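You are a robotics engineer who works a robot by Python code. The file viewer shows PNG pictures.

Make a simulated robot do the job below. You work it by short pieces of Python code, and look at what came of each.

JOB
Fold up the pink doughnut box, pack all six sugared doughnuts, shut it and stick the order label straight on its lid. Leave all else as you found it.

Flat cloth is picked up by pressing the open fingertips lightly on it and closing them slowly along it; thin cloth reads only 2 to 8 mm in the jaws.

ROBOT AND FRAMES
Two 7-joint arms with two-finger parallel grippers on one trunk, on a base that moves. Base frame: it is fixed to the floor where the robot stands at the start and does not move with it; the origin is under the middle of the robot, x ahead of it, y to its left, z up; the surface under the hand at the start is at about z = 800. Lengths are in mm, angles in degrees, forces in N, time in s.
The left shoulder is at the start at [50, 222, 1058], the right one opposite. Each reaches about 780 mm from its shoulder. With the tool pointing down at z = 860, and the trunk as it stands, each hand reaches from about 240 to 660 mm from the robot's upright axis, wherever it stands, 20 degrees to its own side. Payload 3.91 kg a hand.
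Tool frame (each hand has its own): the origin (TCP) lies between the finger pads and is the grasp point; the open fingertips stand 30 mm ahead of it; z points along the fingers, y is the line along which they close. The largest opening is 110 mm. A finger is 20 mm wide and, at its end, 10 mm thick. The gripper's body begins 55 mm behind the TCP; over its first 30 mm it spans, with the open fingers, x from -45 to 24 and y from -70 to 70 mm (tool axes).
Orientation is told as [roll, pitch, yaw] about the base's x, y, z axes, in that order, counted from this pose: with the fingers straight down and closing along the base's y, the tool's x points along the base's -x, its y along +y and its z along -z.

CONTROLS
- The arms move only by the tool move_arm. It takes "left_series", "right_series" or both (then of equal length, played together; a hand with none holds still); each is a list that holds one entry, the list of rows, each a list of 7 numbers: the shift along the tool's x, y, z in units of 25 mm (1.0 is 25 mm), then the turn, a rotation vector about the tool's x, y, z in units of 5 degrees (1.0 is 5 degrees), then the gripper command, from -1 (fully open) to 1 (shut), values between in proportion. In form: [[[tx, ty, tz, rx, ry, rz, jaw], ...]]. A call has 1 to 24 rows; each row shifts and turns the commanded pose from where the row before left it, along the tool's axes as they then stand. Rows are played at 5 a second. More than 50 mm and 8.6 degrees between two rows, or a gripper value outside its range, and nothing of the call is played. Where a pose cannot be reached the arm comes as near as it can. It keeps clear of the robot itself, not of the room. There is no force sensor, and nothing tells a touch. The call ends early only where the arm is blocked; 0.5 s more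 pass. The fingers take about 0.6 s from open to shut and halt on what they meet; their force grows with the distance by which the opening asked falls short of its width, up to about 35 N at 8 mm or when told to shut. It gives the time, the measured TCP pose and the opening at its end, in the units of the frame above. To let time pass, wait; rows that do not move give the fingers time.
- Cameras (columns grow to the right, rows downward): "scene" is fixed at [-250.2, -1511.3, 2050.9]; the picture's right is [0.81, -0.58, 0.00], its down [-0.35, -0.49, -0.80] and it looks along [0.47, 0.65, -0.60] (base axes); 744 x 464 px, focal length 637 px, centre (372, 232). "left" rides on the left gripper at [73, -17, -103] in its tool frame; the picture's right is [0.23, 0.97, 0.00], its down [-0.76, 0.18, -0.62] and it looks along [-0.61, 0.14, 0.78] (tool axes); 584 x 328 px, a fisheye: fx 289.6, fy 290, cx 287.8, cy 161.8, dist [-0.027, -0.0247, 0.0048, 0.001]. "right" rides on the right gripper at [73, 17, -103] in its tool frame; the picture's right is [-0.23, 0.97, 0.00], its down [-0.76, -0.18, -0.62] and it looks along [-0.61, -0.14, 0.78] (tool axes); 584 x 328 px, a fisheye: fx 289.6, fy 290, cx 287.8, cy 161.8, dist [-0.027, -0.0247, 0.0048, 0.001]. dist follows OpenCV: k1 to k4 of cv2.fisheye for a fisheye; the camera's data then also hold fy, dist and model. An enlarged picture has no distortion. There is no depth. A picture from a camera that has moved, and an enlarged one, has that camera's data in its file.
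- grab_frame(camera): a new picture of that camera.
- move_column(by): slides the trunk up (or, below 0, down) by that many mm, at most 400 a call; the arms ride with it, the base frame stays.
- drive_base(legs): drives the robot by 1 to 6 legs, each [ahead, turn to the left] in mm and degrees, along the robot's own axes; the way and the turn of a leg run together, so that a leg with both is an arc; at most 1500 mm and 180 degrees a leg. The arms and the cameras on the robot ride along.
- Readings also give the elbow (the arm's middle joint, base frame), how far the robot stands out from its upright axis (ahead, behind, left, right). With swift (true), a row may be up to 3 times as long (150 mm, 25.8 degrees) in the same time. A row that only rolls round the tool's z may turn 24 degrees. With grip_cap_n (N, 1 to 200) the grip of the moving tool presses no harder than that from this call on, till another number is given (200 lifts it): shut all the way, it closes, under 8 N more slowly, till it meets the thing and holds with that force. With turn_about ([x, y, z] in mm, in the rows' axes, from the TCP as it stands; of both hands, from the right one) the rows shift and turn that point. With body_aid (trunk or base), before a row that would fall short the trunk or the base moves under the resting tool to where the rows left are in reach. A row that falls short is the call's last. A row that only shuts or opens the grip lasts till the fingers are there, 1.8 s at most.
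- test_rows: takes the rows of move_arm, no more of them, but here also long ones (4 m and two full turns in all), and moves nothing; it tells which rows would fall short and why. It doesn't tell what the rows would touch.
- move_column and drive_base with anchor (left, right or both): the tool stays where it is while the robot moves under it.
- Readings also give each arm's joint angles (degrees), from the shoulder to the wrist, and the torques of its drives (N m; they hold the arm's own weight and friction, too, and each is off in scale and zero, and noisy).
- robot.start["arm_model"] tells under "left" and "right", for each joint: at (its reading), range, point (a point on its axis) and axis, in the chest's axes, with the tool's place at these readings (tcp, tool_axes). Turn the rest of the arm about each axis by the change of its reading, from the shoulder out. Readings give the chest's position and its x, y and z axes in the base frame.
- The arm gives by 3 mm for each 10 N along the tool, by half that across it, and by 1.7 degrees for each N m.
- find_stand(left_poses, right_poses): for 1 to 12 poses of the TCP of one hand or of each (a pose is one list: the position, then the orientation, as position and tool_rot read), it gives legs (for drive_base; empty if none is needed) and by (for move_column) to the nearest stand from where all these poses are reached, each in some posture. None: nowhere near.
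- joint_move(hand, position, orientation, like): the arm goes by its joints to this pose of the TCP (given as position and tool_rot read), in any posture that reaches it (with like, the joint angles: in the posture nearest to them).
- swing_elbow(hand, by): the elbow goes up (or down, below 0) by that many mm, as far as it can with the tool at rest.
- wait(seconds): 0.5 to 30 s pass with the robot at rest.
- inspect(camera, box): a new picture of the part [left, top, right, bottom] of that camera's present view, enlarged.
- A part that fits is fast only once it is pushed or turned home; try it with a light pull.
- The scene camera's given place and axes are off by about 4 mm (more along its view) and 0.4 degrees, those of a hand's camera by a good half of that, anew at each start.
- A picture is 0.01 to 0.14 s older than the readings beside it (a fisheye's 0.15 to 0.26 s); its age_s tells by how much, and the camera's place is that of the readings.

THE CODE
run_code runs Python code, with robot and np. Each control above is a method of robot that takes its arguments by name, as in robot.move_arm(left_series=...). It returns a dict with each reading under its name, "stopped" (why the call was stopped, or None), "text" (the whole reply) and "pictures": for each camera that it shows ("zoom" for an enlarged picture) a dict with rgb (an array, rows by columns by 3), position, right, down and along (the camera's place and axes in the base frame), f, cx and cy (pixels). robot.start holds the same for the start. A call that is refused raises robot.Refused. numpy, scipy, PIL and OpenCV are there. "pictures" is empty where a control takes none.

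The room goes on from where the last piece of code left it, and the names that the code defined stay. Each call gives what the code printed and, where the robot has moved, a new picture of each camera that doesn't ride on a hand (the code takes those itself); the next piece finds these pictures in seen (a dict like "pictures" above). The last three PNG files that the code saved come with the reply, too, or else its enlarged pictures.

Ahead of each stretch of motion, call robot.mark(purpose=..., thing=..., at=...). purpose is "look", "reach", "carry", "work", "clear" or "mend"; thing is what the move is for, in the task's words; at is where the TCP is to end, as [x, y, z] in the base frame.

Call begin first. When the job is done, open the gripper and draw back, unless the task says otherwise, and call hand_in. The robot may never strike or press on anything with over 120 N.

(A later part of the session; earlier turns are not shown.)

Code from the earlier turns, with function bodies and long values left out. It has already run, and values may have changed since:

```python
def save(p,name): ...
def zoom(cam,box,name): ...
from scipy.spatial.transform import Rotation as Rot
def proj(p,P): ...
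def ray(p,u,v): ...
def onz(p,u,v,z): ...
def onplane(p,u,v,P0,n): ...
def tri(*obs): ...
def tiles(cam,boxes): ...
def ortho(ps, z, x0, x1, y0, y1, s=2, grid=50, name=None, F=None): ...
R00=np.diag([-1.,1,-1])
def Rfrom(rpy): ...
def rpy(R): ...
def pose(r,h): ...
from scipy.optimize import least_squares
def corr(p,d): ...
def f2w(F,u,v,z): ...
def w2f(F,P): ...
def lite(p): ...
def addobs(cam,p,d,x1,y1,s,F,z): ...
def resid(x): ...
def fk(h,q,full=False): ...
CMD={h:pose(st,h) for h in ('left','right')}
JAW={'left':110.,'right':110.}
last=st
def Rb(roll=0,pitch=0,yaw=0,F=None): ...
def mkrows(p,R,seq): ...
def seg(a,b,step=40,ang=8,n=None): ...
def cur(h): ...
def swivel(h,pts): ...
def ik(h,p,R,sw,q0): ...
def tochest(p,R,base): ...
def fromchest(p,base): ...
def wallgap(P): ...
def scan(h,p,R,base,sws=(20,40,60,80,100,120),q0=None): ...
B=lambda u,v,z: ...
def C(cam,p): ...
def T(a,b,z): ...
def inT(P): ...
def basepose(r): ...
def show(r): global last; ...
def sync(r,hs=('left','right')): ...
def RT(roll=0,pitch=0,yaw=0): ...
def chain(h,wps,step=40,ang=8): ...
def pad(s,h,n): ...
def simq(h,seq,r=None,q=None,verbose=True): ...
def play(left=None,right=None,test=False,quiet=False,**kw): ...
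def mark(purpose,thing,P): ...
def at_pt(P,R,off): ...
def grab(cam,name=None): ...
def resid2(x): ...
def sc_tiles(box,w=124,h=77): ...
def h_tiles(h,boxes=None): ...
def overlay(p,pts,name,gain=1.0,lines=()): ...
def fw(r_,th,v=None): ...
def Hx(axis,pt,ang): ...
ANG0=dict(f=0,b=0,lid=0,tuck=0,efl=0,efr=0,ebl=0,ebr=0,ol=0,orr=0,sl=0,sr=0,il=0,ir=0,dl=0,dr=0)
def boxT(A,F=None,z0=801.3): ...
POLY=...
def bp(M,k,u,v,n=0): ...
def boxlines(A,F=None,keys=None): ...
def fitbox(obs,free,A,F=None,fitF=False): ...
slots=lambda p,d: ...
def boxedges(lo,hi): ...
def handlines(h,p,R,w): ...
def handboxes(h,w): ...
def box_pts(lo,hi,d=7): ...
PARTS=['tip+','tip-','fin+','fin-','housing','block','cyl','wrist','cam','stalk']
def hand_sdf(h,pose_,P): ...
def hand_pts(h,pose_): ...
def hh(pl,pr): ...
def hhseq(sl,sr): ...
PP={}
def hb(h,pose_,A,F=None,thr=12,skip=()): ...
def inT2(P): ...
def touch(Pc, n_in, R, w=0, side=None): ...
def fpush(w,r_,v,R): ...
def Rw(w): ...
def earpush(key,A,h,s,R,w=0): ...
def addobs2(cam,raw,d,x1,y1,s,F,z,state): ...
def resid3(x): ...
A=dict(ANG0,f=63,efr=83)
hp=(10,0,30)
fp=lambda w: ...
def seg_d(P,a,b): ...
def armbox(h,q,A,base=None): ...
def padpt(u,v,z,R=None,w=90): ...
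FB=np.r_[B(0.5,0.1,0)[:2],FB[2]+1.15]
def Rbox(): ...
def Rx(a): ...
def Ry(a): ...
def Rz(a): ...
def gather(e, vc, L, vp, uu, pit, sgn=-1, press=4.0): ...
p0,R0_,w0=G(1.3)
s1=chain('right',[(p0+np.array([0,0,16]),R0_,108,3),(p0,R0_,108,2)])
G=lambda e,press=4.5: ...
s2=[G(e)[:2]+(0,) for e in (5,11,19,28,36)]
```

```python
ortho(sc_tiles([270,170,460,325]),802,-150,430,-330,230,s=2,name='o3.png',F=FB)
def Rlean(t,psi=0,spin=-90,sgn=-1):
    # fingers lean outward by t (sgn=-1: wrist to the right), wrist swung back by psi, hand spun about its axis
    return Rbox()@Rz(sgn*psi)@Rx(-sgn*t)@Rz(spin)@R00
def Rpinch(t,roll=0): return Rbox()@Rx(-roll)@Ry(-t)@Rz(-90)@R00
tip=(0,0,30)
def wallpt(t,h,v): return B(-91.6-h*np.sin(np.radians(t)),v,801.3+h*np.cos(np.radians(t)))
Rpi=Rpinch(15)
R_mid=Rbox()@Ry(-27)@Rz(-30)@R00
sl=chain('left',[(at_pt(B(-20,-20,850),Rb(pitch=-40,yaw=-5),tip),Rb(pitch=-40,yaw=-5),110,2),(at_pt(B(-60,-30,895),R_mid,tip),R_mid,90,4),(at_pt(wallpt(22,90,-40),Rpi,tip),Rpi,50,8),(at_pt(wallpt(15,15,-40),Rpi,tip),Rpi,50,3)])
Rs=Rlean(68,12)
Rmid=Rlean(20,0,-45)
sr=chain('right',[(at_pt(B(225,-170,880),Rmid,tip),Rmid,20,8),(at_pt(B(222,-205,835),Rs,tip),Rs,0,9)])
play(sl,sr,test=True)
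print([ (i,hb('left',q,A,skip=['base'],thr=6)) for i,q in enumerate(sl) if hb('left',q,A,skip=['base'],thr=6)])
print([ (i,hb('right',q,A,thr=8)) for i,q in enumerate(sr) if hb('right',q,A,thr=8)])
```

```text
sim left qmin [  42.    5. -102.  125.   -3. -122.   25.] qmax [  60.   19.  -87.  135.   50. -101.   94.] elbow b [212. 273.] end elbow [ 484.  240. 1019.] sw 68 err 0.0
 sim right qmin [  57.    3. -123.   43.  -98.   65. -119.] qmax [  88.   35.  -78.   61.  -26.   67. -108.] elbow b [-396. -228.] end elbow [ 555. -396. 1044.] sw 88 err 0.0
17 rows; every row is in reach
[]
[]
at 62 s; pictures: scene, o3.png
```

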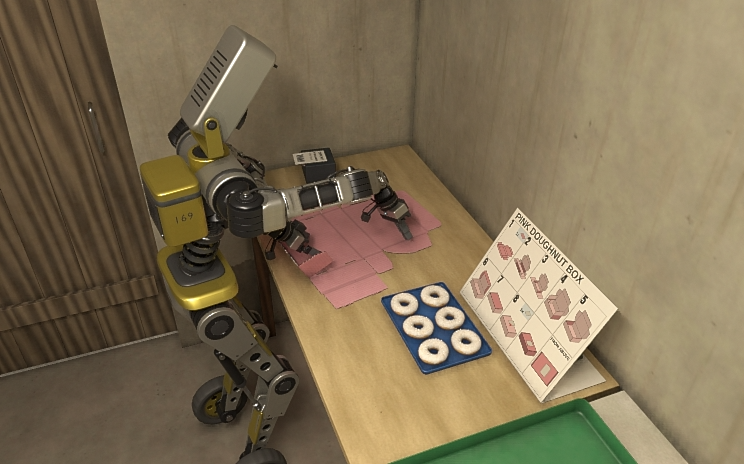

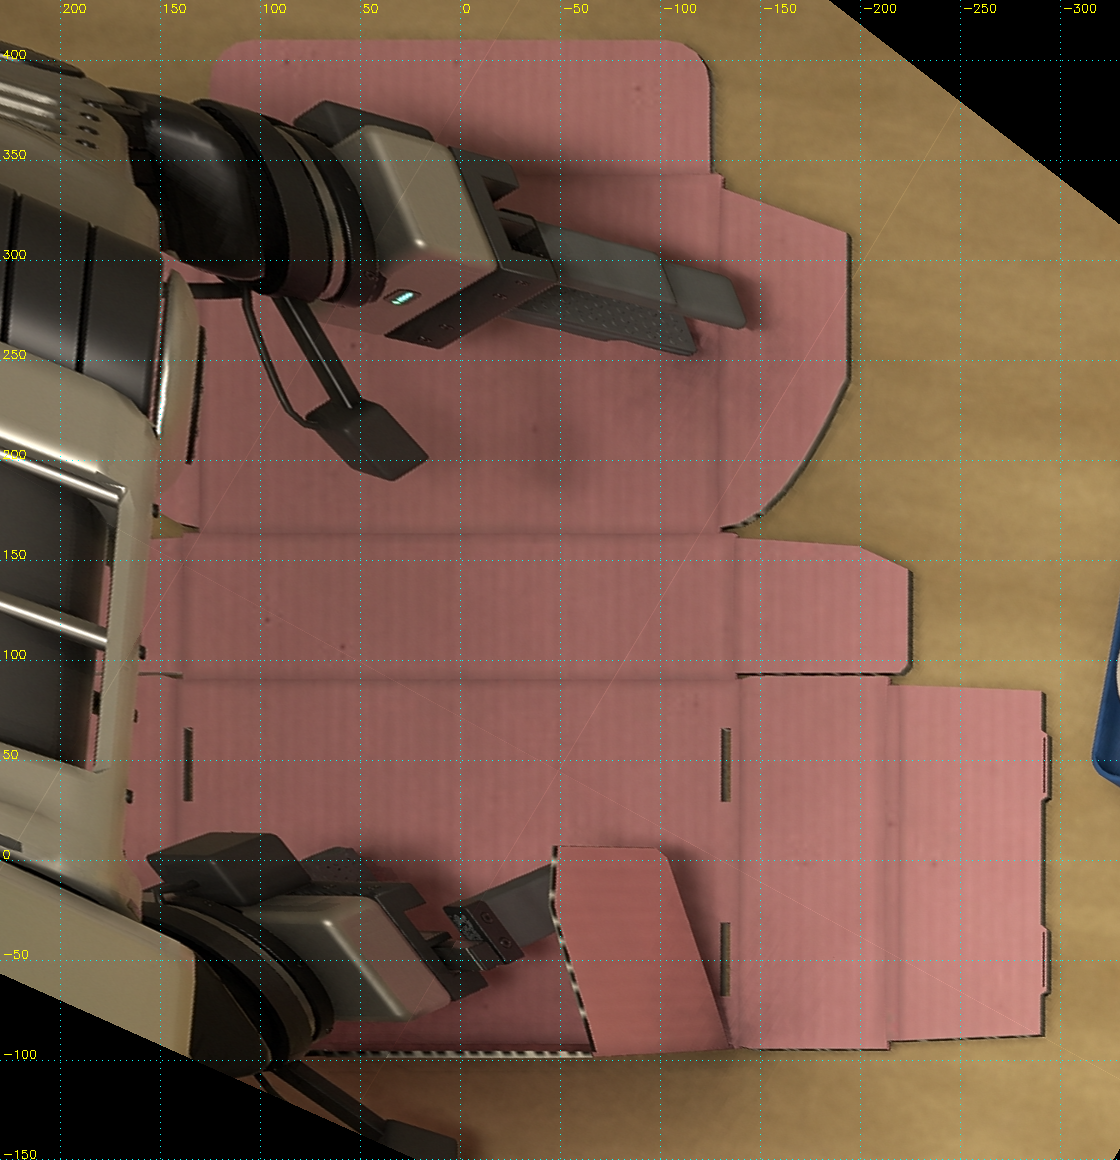

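```python
JAW['right']=20
sr=chain('right',[(at_pt(B(225,-170,880),Rmid,tip),Rmid,10,8),(at_pt(B(222,-205,835),Rs,tip),Rs,0,9)])
mark('mend','front wall of the doughnut box',sl[-1][0])
r=play(sl,sr,grip_cap_n=200)
La=C('left',grab('left')); overlay(La,[],'a.png',1.3,boxlines(A,FB,['f','efr','base']))
Ra=C('right',grab('right')); overlay(Ra,[],'b.png',1.0,boxlines(A,FB,['b','ebr','lid','dr']));
```

```text
t 66.0 stopped None base [ 206.3 -122.    -5.3 1181.4]
  left T [463.3 -33.5 845. ] rot [ 15.1   0.1 -94.2] w 50.5 | err T [-2.1 -1.1  0.2] [ 0.1 -0.1  0.2] | q [  78.    3. -117.  124.   52.  -85.   41.] elbow [ 531.  209. 1108.]
  right T [ 815.2 -166.2  846.1] rot [   0.    68.2 -106.6] w 0.2 | err T [ 1.2 -1.7 -0.1] [ 0.2 -0.1 -0.2] | q [  56.   35.  -76.   41.  -28.   66. -108.] elbow [ 556. -392. 1041.]
at 66 s; pictures: scene, a.png, b.png
```

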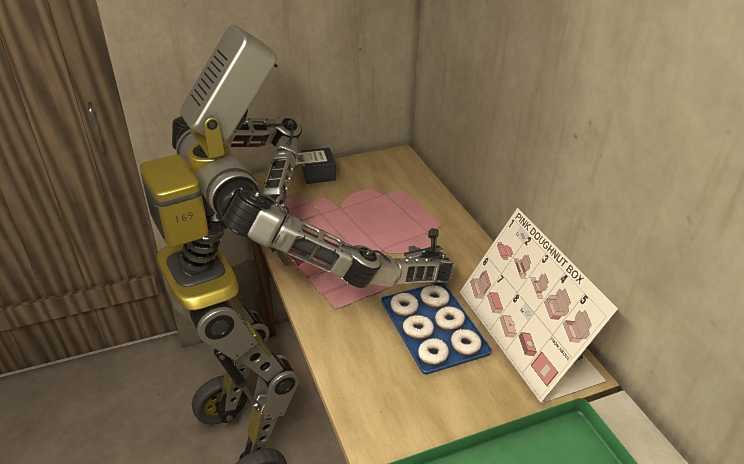

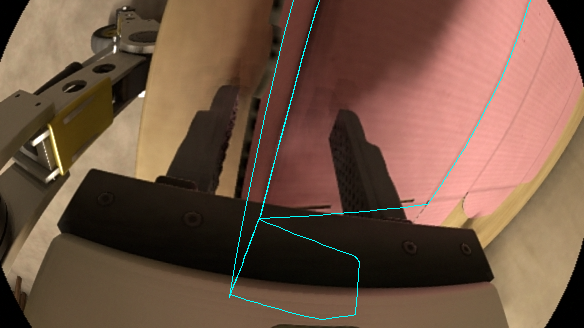

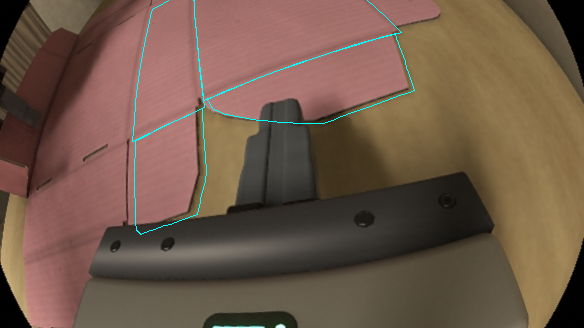

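```python
pL,RL=CMD['left']
mark('work','doughnut box',pL+np.array([0,0,90]))
r=play([(pL,RL,0)],None,quiet=True); print(r['left_width'])
Rup=Rpinch(15,7)
PLdown=(pL.copy(),RL.copy())
sl=chain('left',[(pL+Rbox()@np.array([4,0,90]),Rup,0,6)])
r=play(sl)
Ra=C('right',grab('right','b.png')); zoom('scene',[260,150,460,300],'a.png');
```

```text
2.8
t 68.5 stopped None base [ 207.3 -121.4   -5.3 1179.8]
  left T [468.6 -32.  935.5] rot [ 15.   -6.9 -94.2] w 2.8 | err T [-0.7 -0.4  0.7] [ 0.1 -0.   0.2] | q [  87.   10. -104.  136.   62.  -86.   41.] elbow [ 531.  238. 1160.]
  right T [ 815.1 -166.1  845.6] rot [   0.1   68.1 -106.4] w 0.2 | err T [ 1.1 -1.6 -0.6] [ 0.1 -0.1 -0.1] | q [  56.   35.  -76.   42.  -28.   66. -108.] elbow [ 554. -395. 1044.]
at 68 s; pictures: scene, b.png, a.png
```

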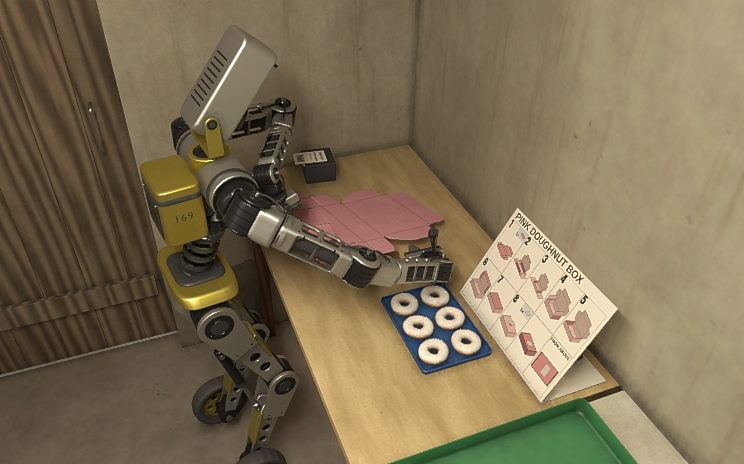

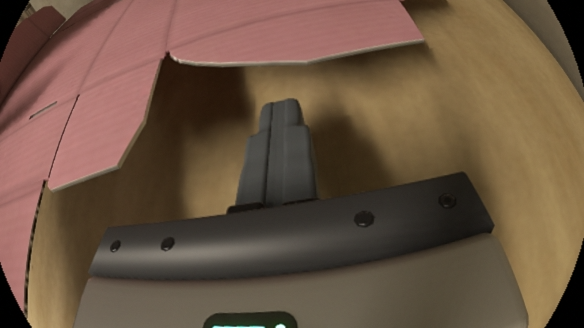

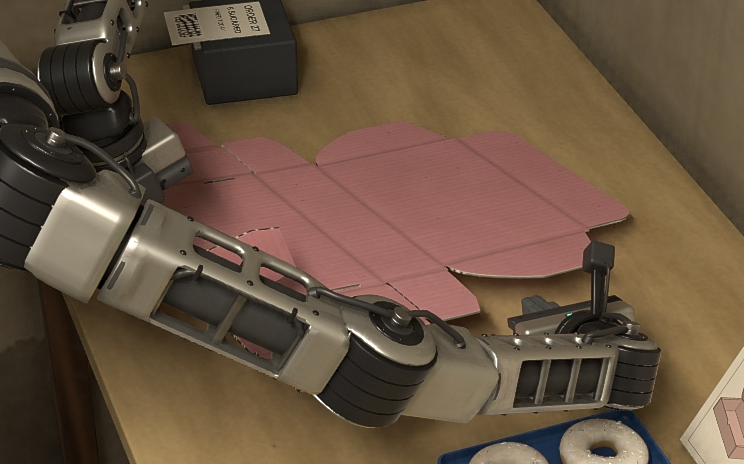

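```python
za=C('scene',zoom('scene',[260,150,460,300],'x.png'))
for n,a,b in (('notch',(448,268),(168,54)),('flap',(548,277),(310,62)),('ear',(480,314),(119,166)),('cham',(479,297),(145,124))):
    X,e=tri((za,*a),(Ra,*b)); print(n,w2f(FB,X).round(1),np.round(e,1))
q=(at_pt(B(212,-120,824),Rs,tip),Rs,0)
for n,P in zip(PARTS,hand_pts('right',q)):
    Q=np.array([w2f(FB,p) for p in P]); print(n,Q.min(0).round(),Q.max(0).round())
```

```text
notch [ 166.1 -140.4  859.7] [0.3 0.3]
flap [ 242.6 -204.1  860.9] [0.9 0.9]
ear [ 145.5 -229.2  871.6] [1.2 1.2]
cham [ 158.9 -207.8  870.4] [0.5 0.5]
tip+ [ 205. -153.  815.] [ 223. -116.  845.]
tip- [ 196. -151.  815.] [ 213. -114.  845.]
fin+ [ 195. -204.  825.] [ 223. -143.  866.]
fin- [ 179. -201.  825.] [ 207. -140.  866.]
housing [ 131. -262.  834.] [ 251. -177.  896.]
block [ 161. -268.  819.] [ 211. -215.  854.]
cyl [ 142. -307.  844.] [ 219. -226.  926.]
wrist [ 128. -367.  863.] [ 210. -277.  952.]
cam [ 189. -250.  929.] [ 230. -198.  976.]
stalk [ 187. -268.  906.] [ 211. -229.  949.]
at 68 s; pictures: x.png
```

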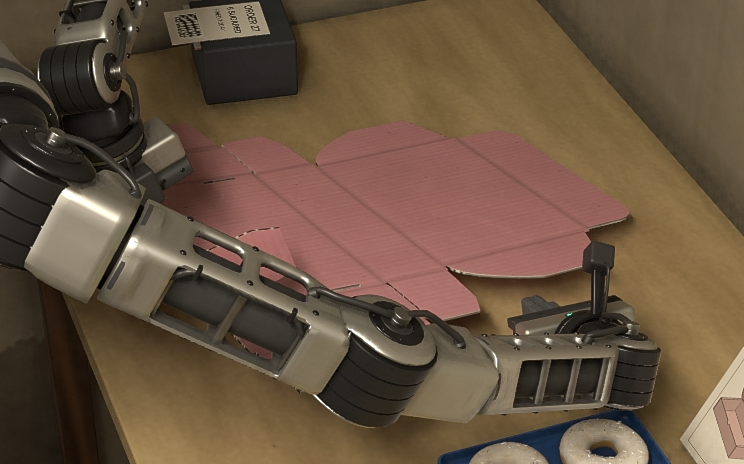

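```python
def Rlean(t,psi=0,spin=-90,sgn=-1):
    # fingers lean outward by t (sgn=-1: wrist to the right), wrist swung away from the robot by psi, hand spun about its axis
    return Rbox()@Rz(-sgn*psi)@Rx(-sgn*t)@Rz(spin)@R00
Rs=Rlean(70,-3)
sr=chain('right',[(at_pt(B(227,-208,818),Rs,tip),Rs,0,2),(at_pt(B(227,-126,818),Rs,tip),Rs,0,3)])
for n,P in zip(PARTS,hand_pts('right',sr[-1])):
    Q=np.array([w2f(FB,p) for p in P]); print(n,Q.min(0).round(),Q.max(0).round())
for n,P in zip(PARTS,hand_pts('right',sr[1])):
    Q=inT2(P); print(n,Q.min(0).round(),Q.max(0).round())
play(None,sr,test=True)
```

```text
tip+ [ 225. -158.  809.] [ 237. -123.  838.]
tip- [ 215. -158.  809.] [ 227. -122.  838.]
fin+ [ 223. -210.  818.] [ 242. -150.  857.]
fin- [ 207. -210.  818.] [ 226. -150.  857.]
housing [ 165. -263.  825.] [ 278. -195.  886.]
block [ 198. -274.  809.] [ 243. -227.  843.]
cyl [ 184. -316.  833.] [ 254. -240.  914.]
wrist [ 179. -379.  850.] [ 253. -292.  938.]
cam [ 223. -257.  920.] [ 258. -210.  966.]
stalk [ 225. -276.  896.] [ 243. -240.  938.]
tip+ [ 820. -170.  809.] [ 834. -134.  838.]
tip- [ 810. -171.  809.] [ 824. -135.  838.]
fin+ [ 823. -222.  818.] [ 847. -161.  857.]
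fin- [ 808. -224.  818.] [ 831. -163.  857.]
housing [ 775. -279.  825.] [ 892. -203.  886.]
block [ 812. -287.  809.] [ 860. -237.  843.]
cyl [ 803. -329.  833.] [ 876. -251.  914.]
wrist [ 808. -390.  850.] [ 886. -303.  938.]
cam [ 834. -267.  920.] [ 871. -217.  966.]
stalk [ 841. -286.  896.] [ 861. -249.  938.]
 sim right qmin [  58.   11.  -77.    3.  -29.   79. -121.] qmax [  60.   25.  -77.   21.  -28.   90. -115.] elbow b [-342. -269.] end elbow [ 578. -269. 1035.] sw -46 err 11.9
5 rows; right hand would fall short: row 2 (row 2: the arm is stretched; short by 9.0 mm and 4.0 degrees; the last pose is in reach with the trunk moved by -150.0 mm; with body_aid the robot looks for a place from which the rows are in reach)
at 68 s; pictures: scene
```

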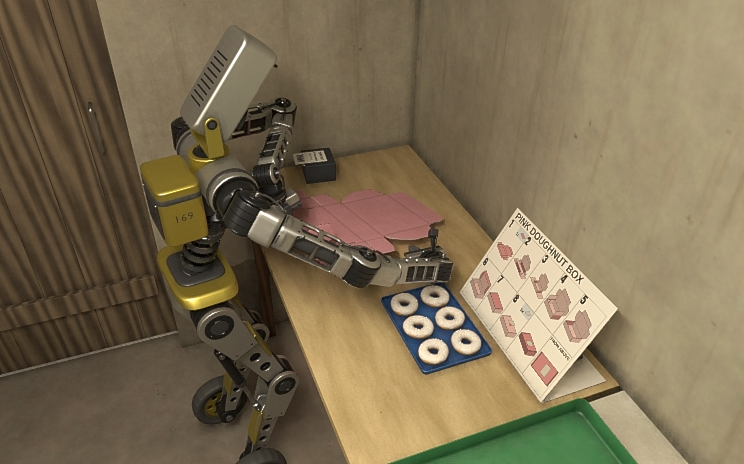

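```python
Rs=Rlean(69,-14)
sr=chain('right',[(at_pt(B(226,-190,820),Rs,tip),Rs,0,2),(at_pt(B(242,-128,818),Rs,tip),Rs,0,3)])
play(None,sr,test=True)
mark('reach','lid of the doughnut box',sr[-1][0])
r=play(None,sr)
Ra=C('right',grab('right','b.png'))
sl=chain('left',[(PLdown[0]+np.array([0,0,1.]),Rpinch(15,1),0,7)])
mark('carry','doughnut box',sl[-1][0])
r=play(sl)
Ra=C('right',grab('right','c.png')); za=C('scene',zoom('scene',[260,150,460,300],'a.png'));
```

```text
sim right qmin [  54.   25.  -77.   38.  -28.   58. -110.] qmax [  55.   34.  -76.   41.  -27.   64. -108.] elbow b [-389. -346.] end elbow [ 563. -346. 1026.] sw 82 err 0.2
5 rows; every row is in reach
t 69.9 stopped None base [ 207.3 -121.4   -5.3 1179.8]
  left T [468.7 -32.2 935.3] rot [ 15.   -6.9 -94.2] w 2.8 | err T [-0.6 -0.5  0.5] [ 0.1 -0.   0.2] | q [  87.   10. -104.  136.   62.  -86.   41.] elbow [ 529.  242. 1159.]
  right T [820.3 -86.9 829.2] rot [  -0.1   69.1 -108.7] w 0.2 | err T [ 1.4 -1.6  0.4] [ 0.1  0.  -0.2] | q [  55.   25.  -76.   37.  -29.   58. -108.] elbow [ 564. -344. 1029.]
t 71.7 stopped None base [ 207.3 -121.9   -5.3 1180.8]
  left T [464.7 -33.  847.7] rot [ 15.4  -0.5 -94.2] w 2.8 | err T [-0.7 -0.6  1.9] [ 0.5 -0.4  0.2] | q [  79.    4. -117.  126.   52.  -84.   42.] elbow [ 534.  209. 1116.]
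  right T [820.  -87.3 828.7] rot [  -0.1   69.2 -108.6] w 0.2 | err T [ 1.  -2.  -0.1] [ 0.2 -0.  -0.1] | q [  55.   25.  -76.   38.  -29.   58. -108.] elbow [ 560. -344. 1024.]
at 72 s; pictures: scene, b.png, c.png, a.png
```

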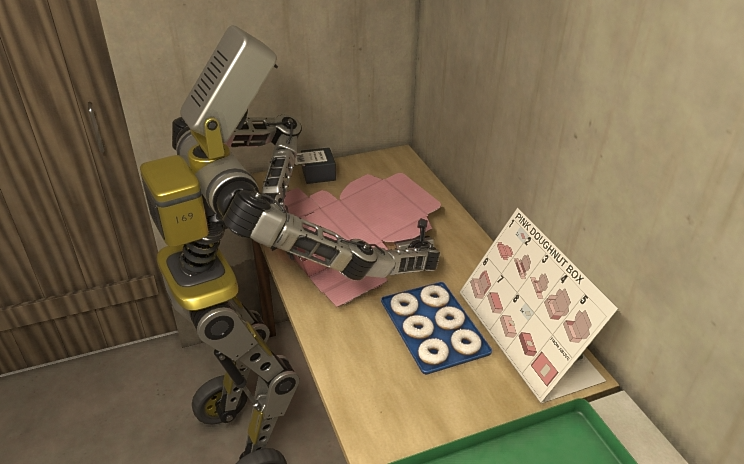

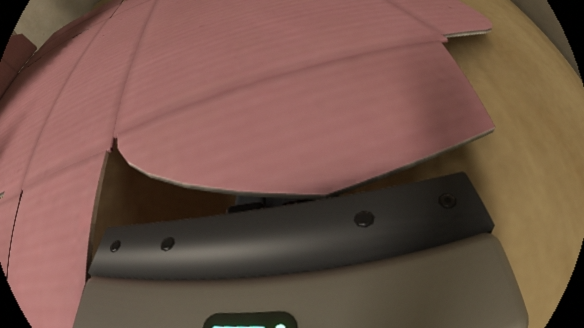

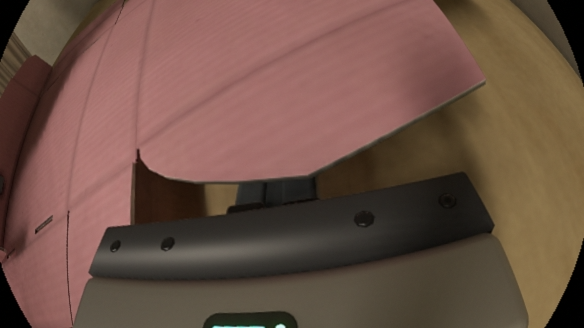

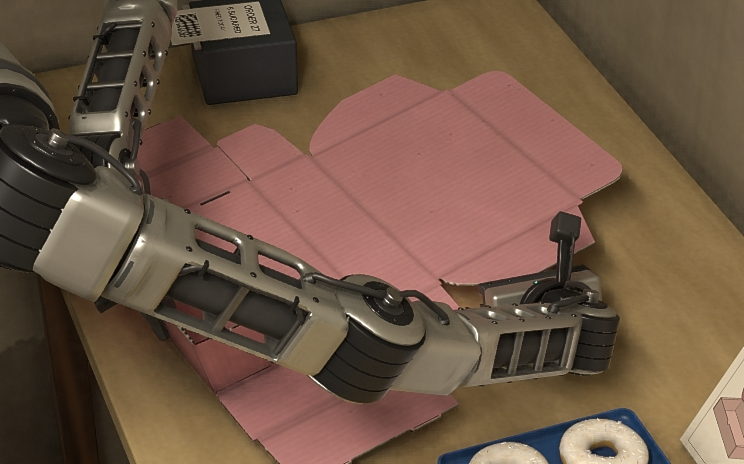

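```python
def boxT6(A,X):
    M=boxT(A,(0,0,0),0); W=np.eye(4); W[:3,:3]=Rbox()@Rot.from_euler('xyz',X[3:],degrees=True).as_matrix(); W[:3,3]=B(X[0],X[1],801.3+X[2]); return {k:W@m for k,m in M.items()}
def fit6(obs,free,A,X0=np.zeros(6)):
    def f(x):
        A2=dict(A); A2.update(zip(free,x[6:])); M=boxT6(A2,x[:6])
        return np.concatenate([(proj(p,bp(M,k,*uv))-np.array(px))*np.linalg.norm(bp(M,k,*uv)-p['position'])/p['f'] for p,k,uv,px in obs])
    s=least_squares(f,np.r_[X0,[A[k] for k in free]]); print('pose',s.x[:6].round(1),dict(zip(free,s.x[6:].round(1).tolist())),'res',s.fun.round(1)); A2=dict(A); A2.update(zip(free,s.x[6:])); return A2,s.x[:6]
obs=[(za,'lid',(166,130),(310,155)),(za,'lid',(166,-130),(440,281)),(za,'dl',(314,193),(398,75)),(za,'ir',(85.6,-292.3),(458,401)),(za,'il',(85.6,292.3),(183,117)),(za,'orr',(-93.3,-215),(254,440)),(za,'base',(-91.6,-140),(216,392)),(za,'lid',(344,-130),(585,203)),
 (Ra,'lid',(166,-130),(137,151)),(Ra,'dr',(243,-193),(313,175)),(Ra,'dr',(314,-193),(485,82))]
A2,X6=fit6(obs,['b','lid','dr'],A)
```

```text
pose [-1.3  1.5 16.6 -0.7 -6.8  0.2] {'b': -0.4, 'lid': 3.0, 'dr': 4.2} res [ 3.2  1.5 -0.9 -2.5 -0.9  0.8  0.9  1.5 -0.8 -1.3 -1.  -1.3  1.8  1.1 -1.8 -0.3  0.6 -0.8 -1.5  1.1  0.7  0. ]
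at 72 s; pictures: none, as the robot has not moved
```

```python
pL,RL=CMD['left']
Rh=Rb(pitch=-45); Rm1=Rbox()@Ry(-20)@Rz(-75)@R00; R_mid=Rbox()@Ry(-30)@Rz(-25)@R00
sl=[(pL,RL,45)]+chain('left',[(at_pt(wallpt(18,88,-42),Rm1,tip),Rm1,55,3),(at_pt(B(-55,-45,892),R_mid,tip),R_mid,85,6),(at_pt(B(-12,-45,845),Rb(pitch=-39,yaw=-4),tip),Rb(pitch=-39,yaw=-4),110,3),(at_pt(B(-12,-45,822),Rh,hp),Rh,110,2)])
sl=[(p,R,w if i>3 else 50) for i,(p,R,w) in enumerate(sl)]
print([ (i,hb('left',q,dict(A,f=70),skip=['base'],thr=6)) for i,q in enumerate(sl) if hb('left',q,dict(A,f=70),skip=['base'],thr=6)])
play(sl,test=True)
mark('reach','base of the doughnut box',at_pt(B(-12,-45,797),Rh,hp))
r=play(sl)
r=robot.swing_elbow(hand='left',by=float(975-r['left_elbow'][2])); show(r)
Ra=C('right',grab('right','c.png')); za=C('scene',zoom('scene',[260,150,460,300],'a.png'));
```

```text
[(6, [('tip-', 'f', 3.4)]), (7, [('tip-', 'f', 4.6)])]
 sim left qmin [  64.   -1. -117.  119.   15. -108.   41.] qmax [  80.    9. -103.  134.   57.  -84.  120.] elbow b [188. 236.] end elbow [ 502.  220. 1042.] sw 79 err 0.1
15 rows; every row is in reach
t 75.6 stopped None base [ 208.  -122.1   -5.3 1178.3]
  left T [542.  -23.2 849.8] rot [  0.1 -45.2  -4.1] w 109.1 | err T [-0.1  0.3 -0.5] [ 0.1 -0.2  0.4] | q [  73.    1. -122.  119.   24. -102.  131.] elbow [ 526.  194. 1085.]
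  right T [819.9 -87.  828.7] rot [  -0.1   69.1 -108.7] w 0.2 | err T [ 1.  -1.7 -0.1] [ 0.1  0.  -0.2] | q [  56.   25.  -79.   38.  -26.   58. -108.] elbow [ 566. -348. 1028.]
t 76.8 stopped None base [ 208.1 -122.    -5.3 1178.5]
  left T [542.3 -23.  849.9] rot [  0.1 -45.   -4.2] w 109.1 | err T [ 0.2  0.5 -0.4] [ 0.1 -0.   0.3] | q [  48.   12. -101.  119.    0. -108.  102.] elbow [450. 235. 977.]
  right T [820.  -87.  828.8] rot [  -0.1   69.1 -108.7] w 0.2 | err T [ 1.1 -1.7  0. ] [ 0.1  0.  -0.2] | q [  56.   25.  -79.   38.  -26.   58. -108.] elbow [ 566. -346. 1026.]
at 77 s; pictures: scene, c.png, a.png
```

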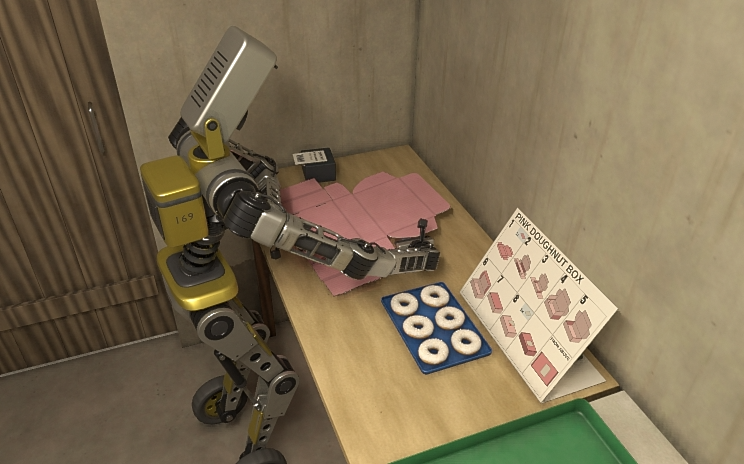

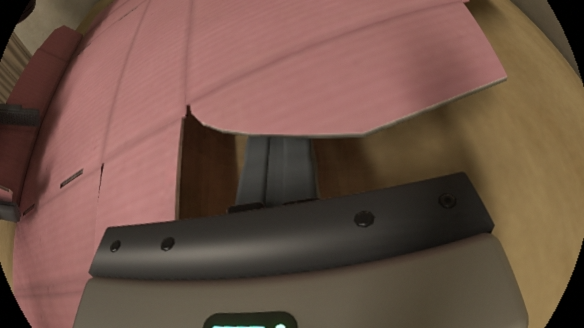

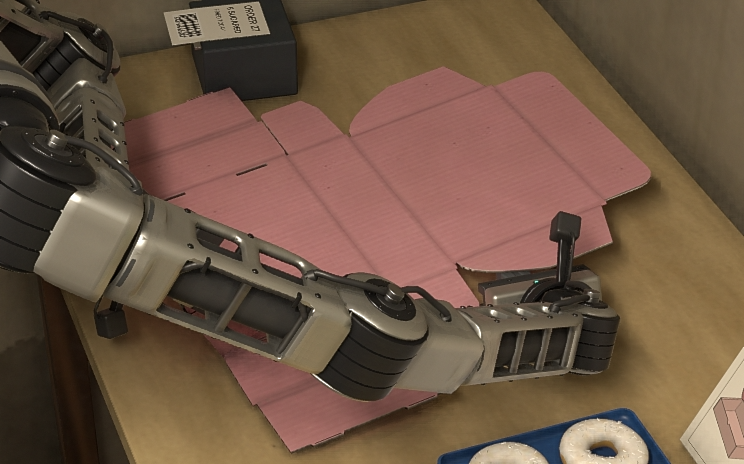

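```python
obs=[(za,'lid',(166,130),(349,134)),(za,'lid',(166,-130),(456,264)),(za,'dl',(314,193),(443,67)),(za,'ir',(-85.6,-292.3),(290,452)),(za,'il',(85.6,292.3),(231,88)),(za,'orr',(-93.3,-215),(254,405)),(za,'lid',(344,-130),(605,203)),(za,'base',(30.4,134.5),(236,174)),(za,'base',(67,134.5),(266,165)),
 (Ra,'lid',(166,-130),(188,107)),(Ra,'dr',(243,-193),(360,133)),(Ra,'dr',(314,-193),(506,77))]
A2,X6=fit6(obs,['b','lid','dr'],A)
M=boxT6(A2,X6); print([inT(bp(M,'il',u,292)).round() for u in (-86,86)], inT(bp(M,'ebl',147,225)).round())
La=C('left',grab('left','a.png'))
im=overlay(za,[],'b.png',1,[[bp(M,k,u,v) for u,v in POLY[k]+POLY[k][:1]] for k in POLY])
```

```text
pose [43.6 37.6 12.8  0.1 -5.3 -5.7] {'b': 2.8, 'lid': -1.6, 'dr': 7.0} res [ 0.7  1.2 -1.6 -0.9 -0.3 -1.4  1.1  0.2 -1.2  1.2 -1.8 -0.   0.9  1.2  0.3  0.2  1.1 -1.5  0.1 -0.2  0.6 -0.1  0.2 -0. ]
[array([487., 354., 806.]), array([658., 368., 822.])] [724. 306. 831.]
at 77 s; pictures: a.png, b.png
```

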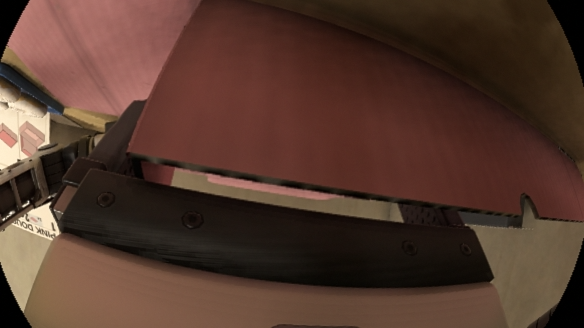

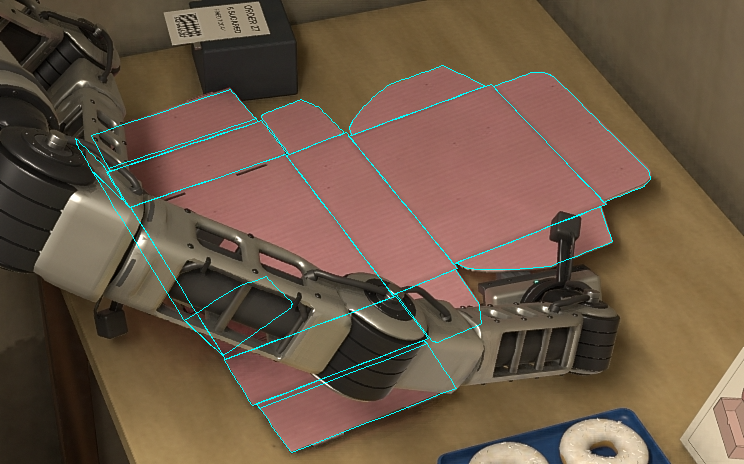

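```python
obs2=obs+[(La,'f',(-164.4,-138),(130,157)),(La,'f',(-164.4,-10.5),(521,214)),(La,'f',(-164.4,10.5),(538,218))]
A2,X6=fit6(obs2,['b','lid','dr','f'],A)
M=boxT6(A2,X6)
def hbM(h,pose_,M,thr=12,skip=()):
    out=[]
    for k in POLY:
        if k in skip: continue
        D=hand_sdf(h,pose_,(PP[k]@M[k].T)[:,:3]).min(1)-1.3
        out+=[(PARTS[i],k,round(float(d),1)) for i,d in enumerate(D) if d<thr]
    return out
print(hbM('left',pose(last,'left')+(109,),M,20)); print(hbM('right',pose(last,'right')+(0,),M))
Mi=np.linalg.inv(M['base'])
for n,P in zip(PARTS,hand_pts('left',pose(last,'left')+(109,))):
    Q=P@Mi[:3,:3].T+Mi[:3,3]; print(n,Q.min(0).round(),Q.max(0).round())
for n,P in list(zip(PARTS,hand_pts('right',pose(last,'right')+(0,))))[:5]:
    Q=P@Mi[:3,:3].T+Mi[:3,3]; print(n,Q.min(0).round(),Q.max(0).round())
ls=[[bp(M,k,u,v) for u,v in POLY[k]+POLY[k][:1]] for k in ('f','efr','base')]
overlay(La,[],'a.png',1.3,ls)
z=C('right',zoom('right',[0,20,200,240],'x.png')); overlay(z,[],'b.png',1.3,ls);
```

```text
pose [44.3 39.  11.4 -0.2 -6.6 -5.8] {'b': 0.4, 'lid': -0.2, 'dr': 5.8, 'f': 68.0} res [ 0.9  1.8 -1.9 -1.3  0.  -0.7  0.8  0.6 -0.9  1.2 -1.9  0.8  0.7  0.5  0.6  0.4  1.2 -1.8  0.6 -1.   0.6 -0.3 -0.5 -0.  -0.4 -0.8  0.1  1.1  0.1
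  0.3]
[('tip+', 'base', 13.6), ('tip-', 'base', 11.9), ('fin+', 'f', 16.6), ('housing', 'f', 5.0), ('tip-', 'efr', -4.9), ('fin-', 'efr', -2.7), ('housing', 'efr', -0.4), ('tip-', 'orr', 11.6)]
[('housing', 'ebr', -0.1), ('tip+', 'dr', 3.6), ('tip-', 'dr', 1.8), ('fin+', 'dr', 0.3), ('fin-', 'dr', 0.3)]
tip+ [-71. -37.  15.] [-36. -23.  51.]
tip- [ -59. -155.   13.] [ -24. -141.   49.]
fin+ [-107.  -41.   38.] [-54. -19.  95.]
fin- [ -94. -166.   36.] [ -41. -144.   93.]
housing [-146. -155.   71.] [-66. -38. 141.]
block [-108. -118.  113.] [-62. -72. 159.]
cyl [-183. -137.  104.] [-94. -65. 190.]
wrist [-224. -143.  147.] [-128.  -68.  242.]
cam [-215. -142.   56.] [-161. -105.  107.]
stalk [-194. -128.   92.] [-149. -107.  134.]
tip+ [ 209. -181.  -30.] [ 225. -144.    1.]
tip- [ 199. -179.  -29.] [ 215. -143.    2.]
fin+ [ 204. -233.  -21.] [ 228. -172.   22.]
fin- [ 188. -230.  -19.] [ 213. -170.   23.]
housing [ 143. -288.  -17.] [ 263. -210.   58.]
at 77 s; pictures: a.png, x.png, b.png
```

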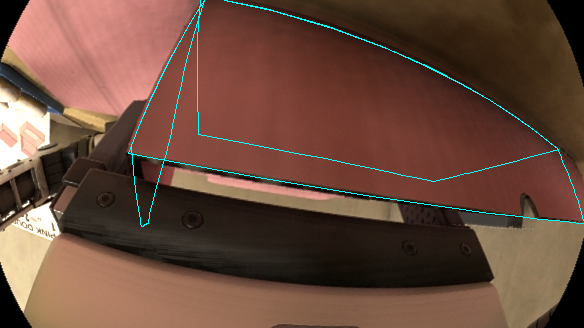

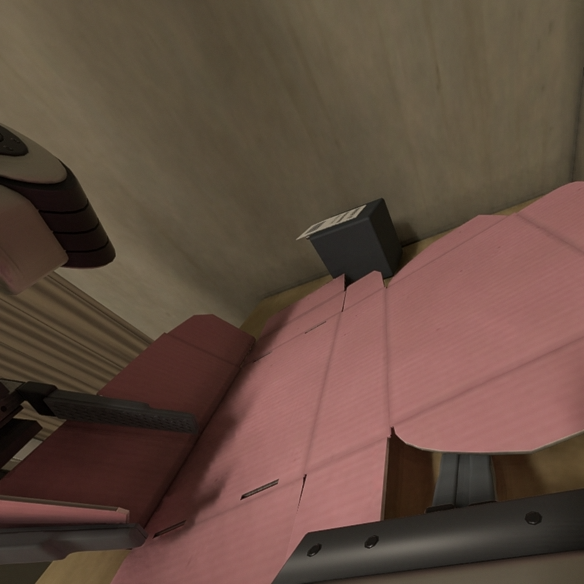

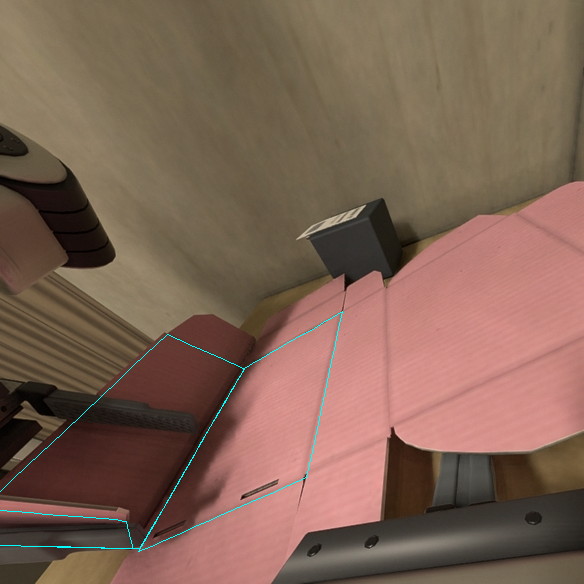

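```python
Mold=boxT6(A2,X6)
FB=np.r_[B(44.8,39,0)[:2],FB[2]-5.8]
A=dict(ANG0,f=66,efr=84)
pL,RL=CMD['left']; Rh=Rb(pitch=-45)
vdir=Rbox()[:,1]; udir=Rbox()[:,0]
sl=chain('left',[(pL-5*vdir+[0,0,12],RL,109,1),(pL-5*vdir+[0,0,70],RL,109,2),(at_pt(B(-30,-80,908),Rh,hp),Rh,109,1),(at_pt(B(-18,-48,900),Rh,hp),Rh,109,1),(at_pt(B(-12,-42,860),Rh,hp),Rh,109,2),(at_pt(B(-12,-42,824),Rh,hp),Rh,109,2)])
for q in sl: print(hbM('left',q,Mold,8))
play(sl,test=True)
mark('mend','base of the doughnut box',sl[-1][0])
r=play(sl)
Ra=C('right',grab('right','c.png')); za=C('scene',zoom('scene',[260,150,460,300],'x.png')); overlay(za,[],'a.png',1,[[bp(Mold,k,u,v) for u,v in POLY[k]+POLY[k][:1]] for k in POLY]);
```

```text
[('tip-', 'efr', -1.4), ('fin-', 'efr', 2.2)]
[('tip-', 'efr', -2.3), ('fin-', 'efr', 1.8)]
[('tip-', 'efr', -1.2)]
[]
[]
[]
[]
[]
[]
 sim left qmin [  48.    8. -100.  120.    1. -119.   91.] qmax [ 56.  25. -91. 133.  11. -95. 101.] elbow b [223. 306.] end elbow [436. 306. 999.] sw 67 err 0.1
9 rows; every row is in reach
t 79.1 stopped None base [ 208.  -121.9   -5.3 1178.7]
  left T [573.8  26.8 852.6] rot [  0.3 -45.2 -10.2] w 109.1 | err T [-0.3 -1.1  0.3] [ 0.2 -0.2  0.2] | q [  66.   21. -113.  124.   10.  -94.  110.] elbow [ 482.  291. 1056.]
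  right T [820.  -87.  828.9] rot [  -0.1   69.1 -108.7] w 0.2 | err T [ 1.1 -1.7  0.1] [ 0.1  0.  -0.2] | q [  56.   25.  -79.   38.  -26.   58. -108.] elbow [ 564. -346. 1027.]
at 79 s; pictures: scene, c.png, x.png, a.png
```

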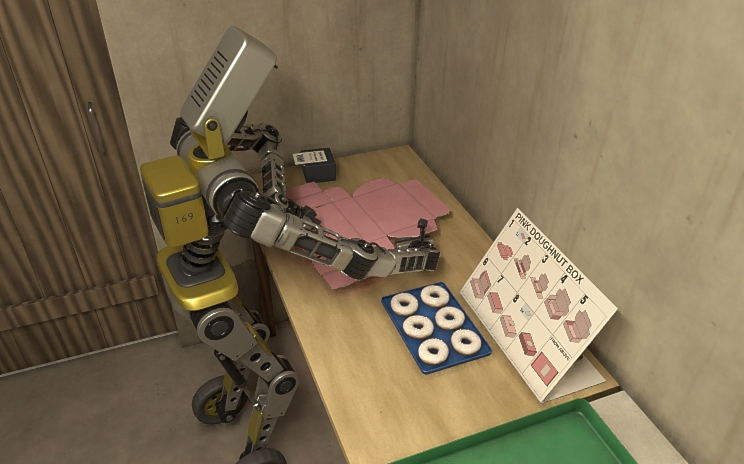

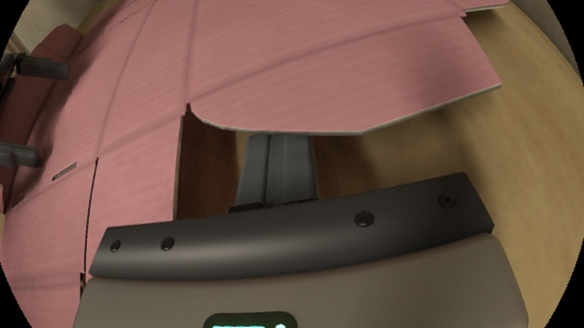

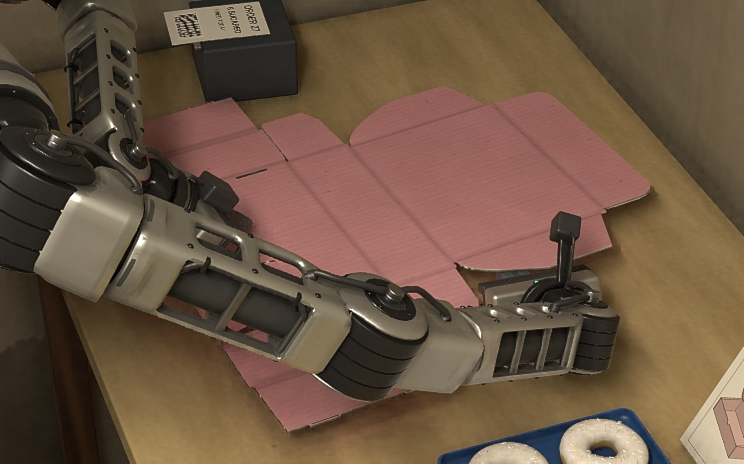

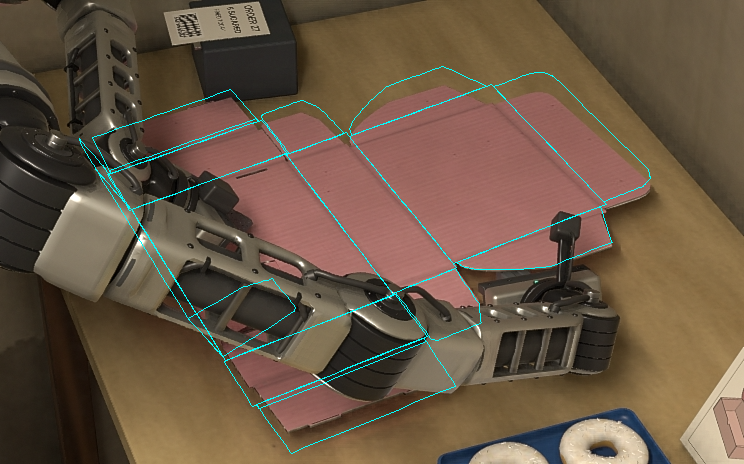

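```python
r=robot.swing_elbow(hand='left',by=float(975-last['left_elbow'][2])); last=r
sl=chain('left',[(at_pt(B(-12,-42,796),Rh,hp),Rh,109,5)])
mark('work','base of the doughnut box',sl[-1][0])
r=play(sl)
Ra=C('right',grab('right','c.png')); za=C('scene',zoom('scene',[260,150,460,300],'x.png')); overlay(za,[],'a.png',1,boxlines(dict(A,b=18)));
print(w2f(FB,pose(r,'right')[0]+30*pose(r,'right')[1][:,2]))
```

```text
t 81.6 stopped None base [ 206.8 -121.3   -5.3 1179.6]
  left T [575.3  26.4 830.1] rot [  0.  -46.3  -9.9] w 109.1 | err T [ 1.2 -1.5  5.8] [-0.2 -1.3  0.3] | q [ 41.  26. -93. 120.  -7. -91.  89.] elbow [400. 302. 969.]
  right T [819.2 -87.4 828.2] rot [   0.2   69.1 -108.4] w 0.2 | err T [ 0.2 -2.1 -0.6] [ 0.1 -0.1 -0.2] | q [  56.   25.  -79.   38.  -26.   58. -108.] elbow [ 564. -346. 1028.]
[ 213.24 -148.35  817.5 ]
at 82 s; pictures: scene, c.png, x.png, a.png
```

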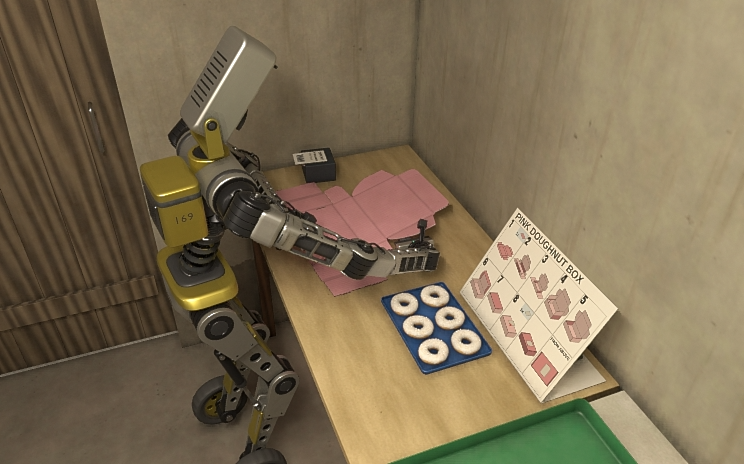

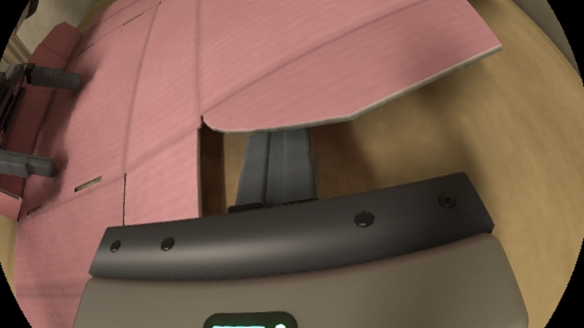

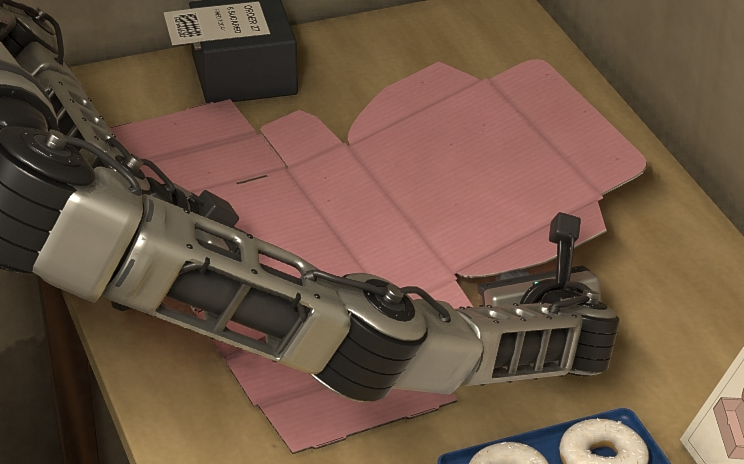

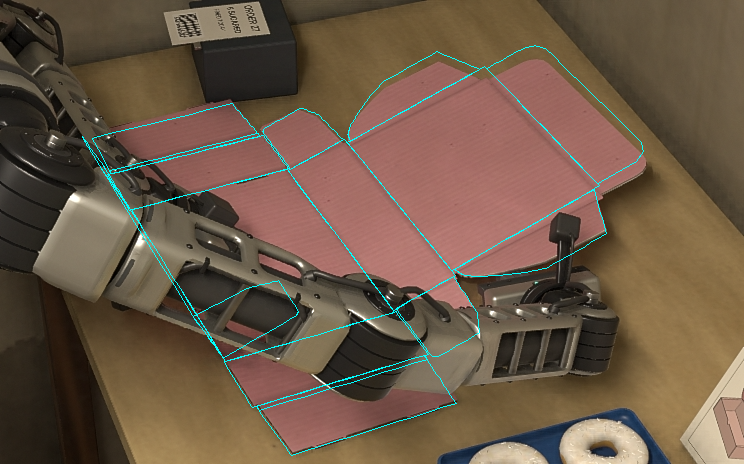

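```python
def bpush(w,r_,v,t,psi,lid=0):
    R=Rlean(t,psi); M=boxT(dict(ANG0,b=w,lid=lid)); k='b' if r_<=73 else 'lid'
    return (touch(bp(M,k,91.6+r_,v),M[k][:3,2],R),R,0)
plan=[(20,119,-138,70,-5),(29,116,-122,71,1),(40,113,-116,72,7),(52,111,-115,72,13),(64,110,-115,70,18),(76,109,-115,67,22),(88,107,-115,62,25),(99,100,-115,56,27),(108,86,-114,50,28),(116,70,-113,45,28),(124,62,-112,42,26),(132,60,-112,40,23)]
plan2=[(139,60,-112,40,20),(145,60,-112,40,18),(151,60,-112,40,16),(156,60,-112,40,15)]
sr=chain('right',[bpush(*p)+(1,) for p in plan+plan2])
hl=pose(last,'left')+(109,)
for p,q in zip(plan+plan2,sr):
    Aq=dict(A,b=p[0],dr=15,lid=min(0,134-p[0]))
    print(p[0],hb('right',q,Aq,thr=8),hh(hl,q),[c for c in hb('left',hl,Aq,thr=3,skip=['base']) if c[1]!='table'],armbox('left',np.array(last['left_joint angles']),Aq))
play(None,sr,test=True)
o=simq('right',sr,verbose=False); print([armbox('right',x[0],dict(A,b=p[0],lid=min(0,134-p[0]))) for x,p in zip(o,plan+plan2)])
```

```text
20 [('tip-', 'lid', 6.6), ('tip+', 'dr', 2.3), ('tip-', 'dr', -0.0), ('fin+', 'dr', -0.4), ('fin-', 'dr', -4.1)] (186.8, 'L tip-', 'R housing') [] (61, 'fore', 'f')
29 [('tip+', 'lid', 1.5), ('tip-', 'lid', -2.0), ('tip+', 'dr', 1.1), ('tip-', 'dr', -2.3), ('fin+', 'dr', -0.5), ('fin-', 'dr', -5.8), ('housing', 'dr', 3.6)] (182.7, 'L tip-', 'R housing') [] (61, 'fore', 'f')
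40 [('tip+', 'lid', 2.5), ('tip-', 'lid', -2.2), ('tip+', 'dr', 2.5), ('tip-', 'dr', -2.3), ('fin+', 'dr', 3.6), ('fin-', 'dr', -3.8), ('housing', 'dr', -2.3)] (178.4, 'L tip-', 'R tip-') [] (61, 'fore', 'f')
52 [('tip+', 'lid', 5.8), ('tip-', 'lid', -1.3), ('tip+', 'dr', 5.8), ('tip-', 'dr', -1.3), ('fin+', 'dr', 7.6), ('fin-', 'dr', -1.1), ('housing', 'dr', -0.2)] (165.6, 'L tip-', 'R tip-') [] (61, 'fore', 'f')
64 [('tip+', 'lid', 7.1), ('tip-', 'lid', -0.3), ('tip-', 'dr', 0.4), ('fin-', 'dr', 0.0), ('housing', 'dr', 1.1)] (152.2, 'L tip-', 'R tip-') [] (61, 'fore', 'f')
76 [('tip+', 'lid', 7.7), ('tip-', 'lid', -0.5), ('tip-', 'dr', 2.2), ('fin-', 'dr', 3.5), ('housing', 'dr', 2.5)] (137.6, 'L tip-', 'R tip-') [] (61, 'fore', 'f')
88 [('tip+', 'lid', 7.3), ('tip-', 'lid', -1.0), ('tip-', 'dr', 4.2), ('fin-', 'dr', 6.2), ('housing', 'dr', 3.7)] (121.9, 'L tip-', 'R tip-') [] (61, 'fore', 'f')
99 [('tip+', 'lid', 7.1), ('tip-', 'lid', -1.4), ('tip-', 'dr', 3.4)] (104.7, 'L tip-', 'R tip-') [] (61, 'fore', 'f')
108 [('tip+', 'b', 7.7), ('tip-', 'b', 1.5), ('tip+', 'lid', 7.0), ('tip-', 'lid', -0.9), ('tip-', 'dr', 3.9)] (87.5, 'L tip-', 'R tip-') [] (61, 'fore', 'f')
116 [('tip+', 'b', 6.5), ('tip-', 'b', -1.1), ('tip+', 'lid', 6.6), ('tip-', 'lid', -1.3)] (73.7, 'L tip-', 'R tip-') [] (61, 'fore', 'f')
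124 [('tip+', 'b', 6.2), ('tip-', 'b', -0.1), ('tip-', 'lid', 0.5)] (64.4, 'L tip-', 'R tip-') [] (61, 'fore', 'f')
132 [('tip+', 'b', 5.7), ('tip-', 'b', -0.8), ('tip-', 'lid', 2.5)] (56.0, 'L tip-', 'R tip-') [] (39, 'fore', 'tuck')
139 [('tip+', 'b', 5.2), ('tip-', 'b', -0.3), ('tip-', 'lid', 4.1)] (48.7, 'L tip-', 'R tip-') [] (23, 'fore', 'tuck')
145 [('tip+', 'b', 4.7), ('tip-', 'b', -0.1), ('tip-', 'lid', 5.4)] (42.8, 'L tip-', 'R tip-') [] (15, 'fore', 'tuck')
151 [('tip+', 'b', 4.3), ('tip-', 'b', 0.1), ('tip-', 'lid', 6.6)] (37.3, 'L tip-', 'R tip-') [('block', 'lid', -1.9)] (8, 'fore', 'tuck')
156 [('tip+', 'b', 3.9), ('tip-', 'b', 0.2), ('tip-', 'lid', 7.4)] (33.3, 'L tip-', 'R tip-') [('block', 'lid', -7.6)] (2, 'fore', 'tuck')
 sim right qmin [  58.   19. -107.   30.  -63.   41. -109.] qmax [ 78.  37. -79.  93. -26.  79. -65.] elbow b [-398. -313.] end elbow [ 582. -398. 1120.] sw 100 err 0.1
16 rows; every row is in reach
[(114, 'fore', 'ir'), (105, 'fore', 'dr'), (91, 'fore', 'dr'), (84, 'fore', 'dr'), (82, 'fore', 'dr'), (84, 'fore', 'dr'), (87, 'fore', 'dr'), (93, 'fore', 'dr'), (98, 'fore', 'dr'), (105, 'fore', 'dr'), (116, 'fore', 'dr'), (125, 'fore', 'dr'), (125, 'fore', 'dr'), (124, 'fore', 'dr'), (123, 'fore', 'dr'), (122, 'fore', 'dr')]
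at 82 s; pictures: scene
```

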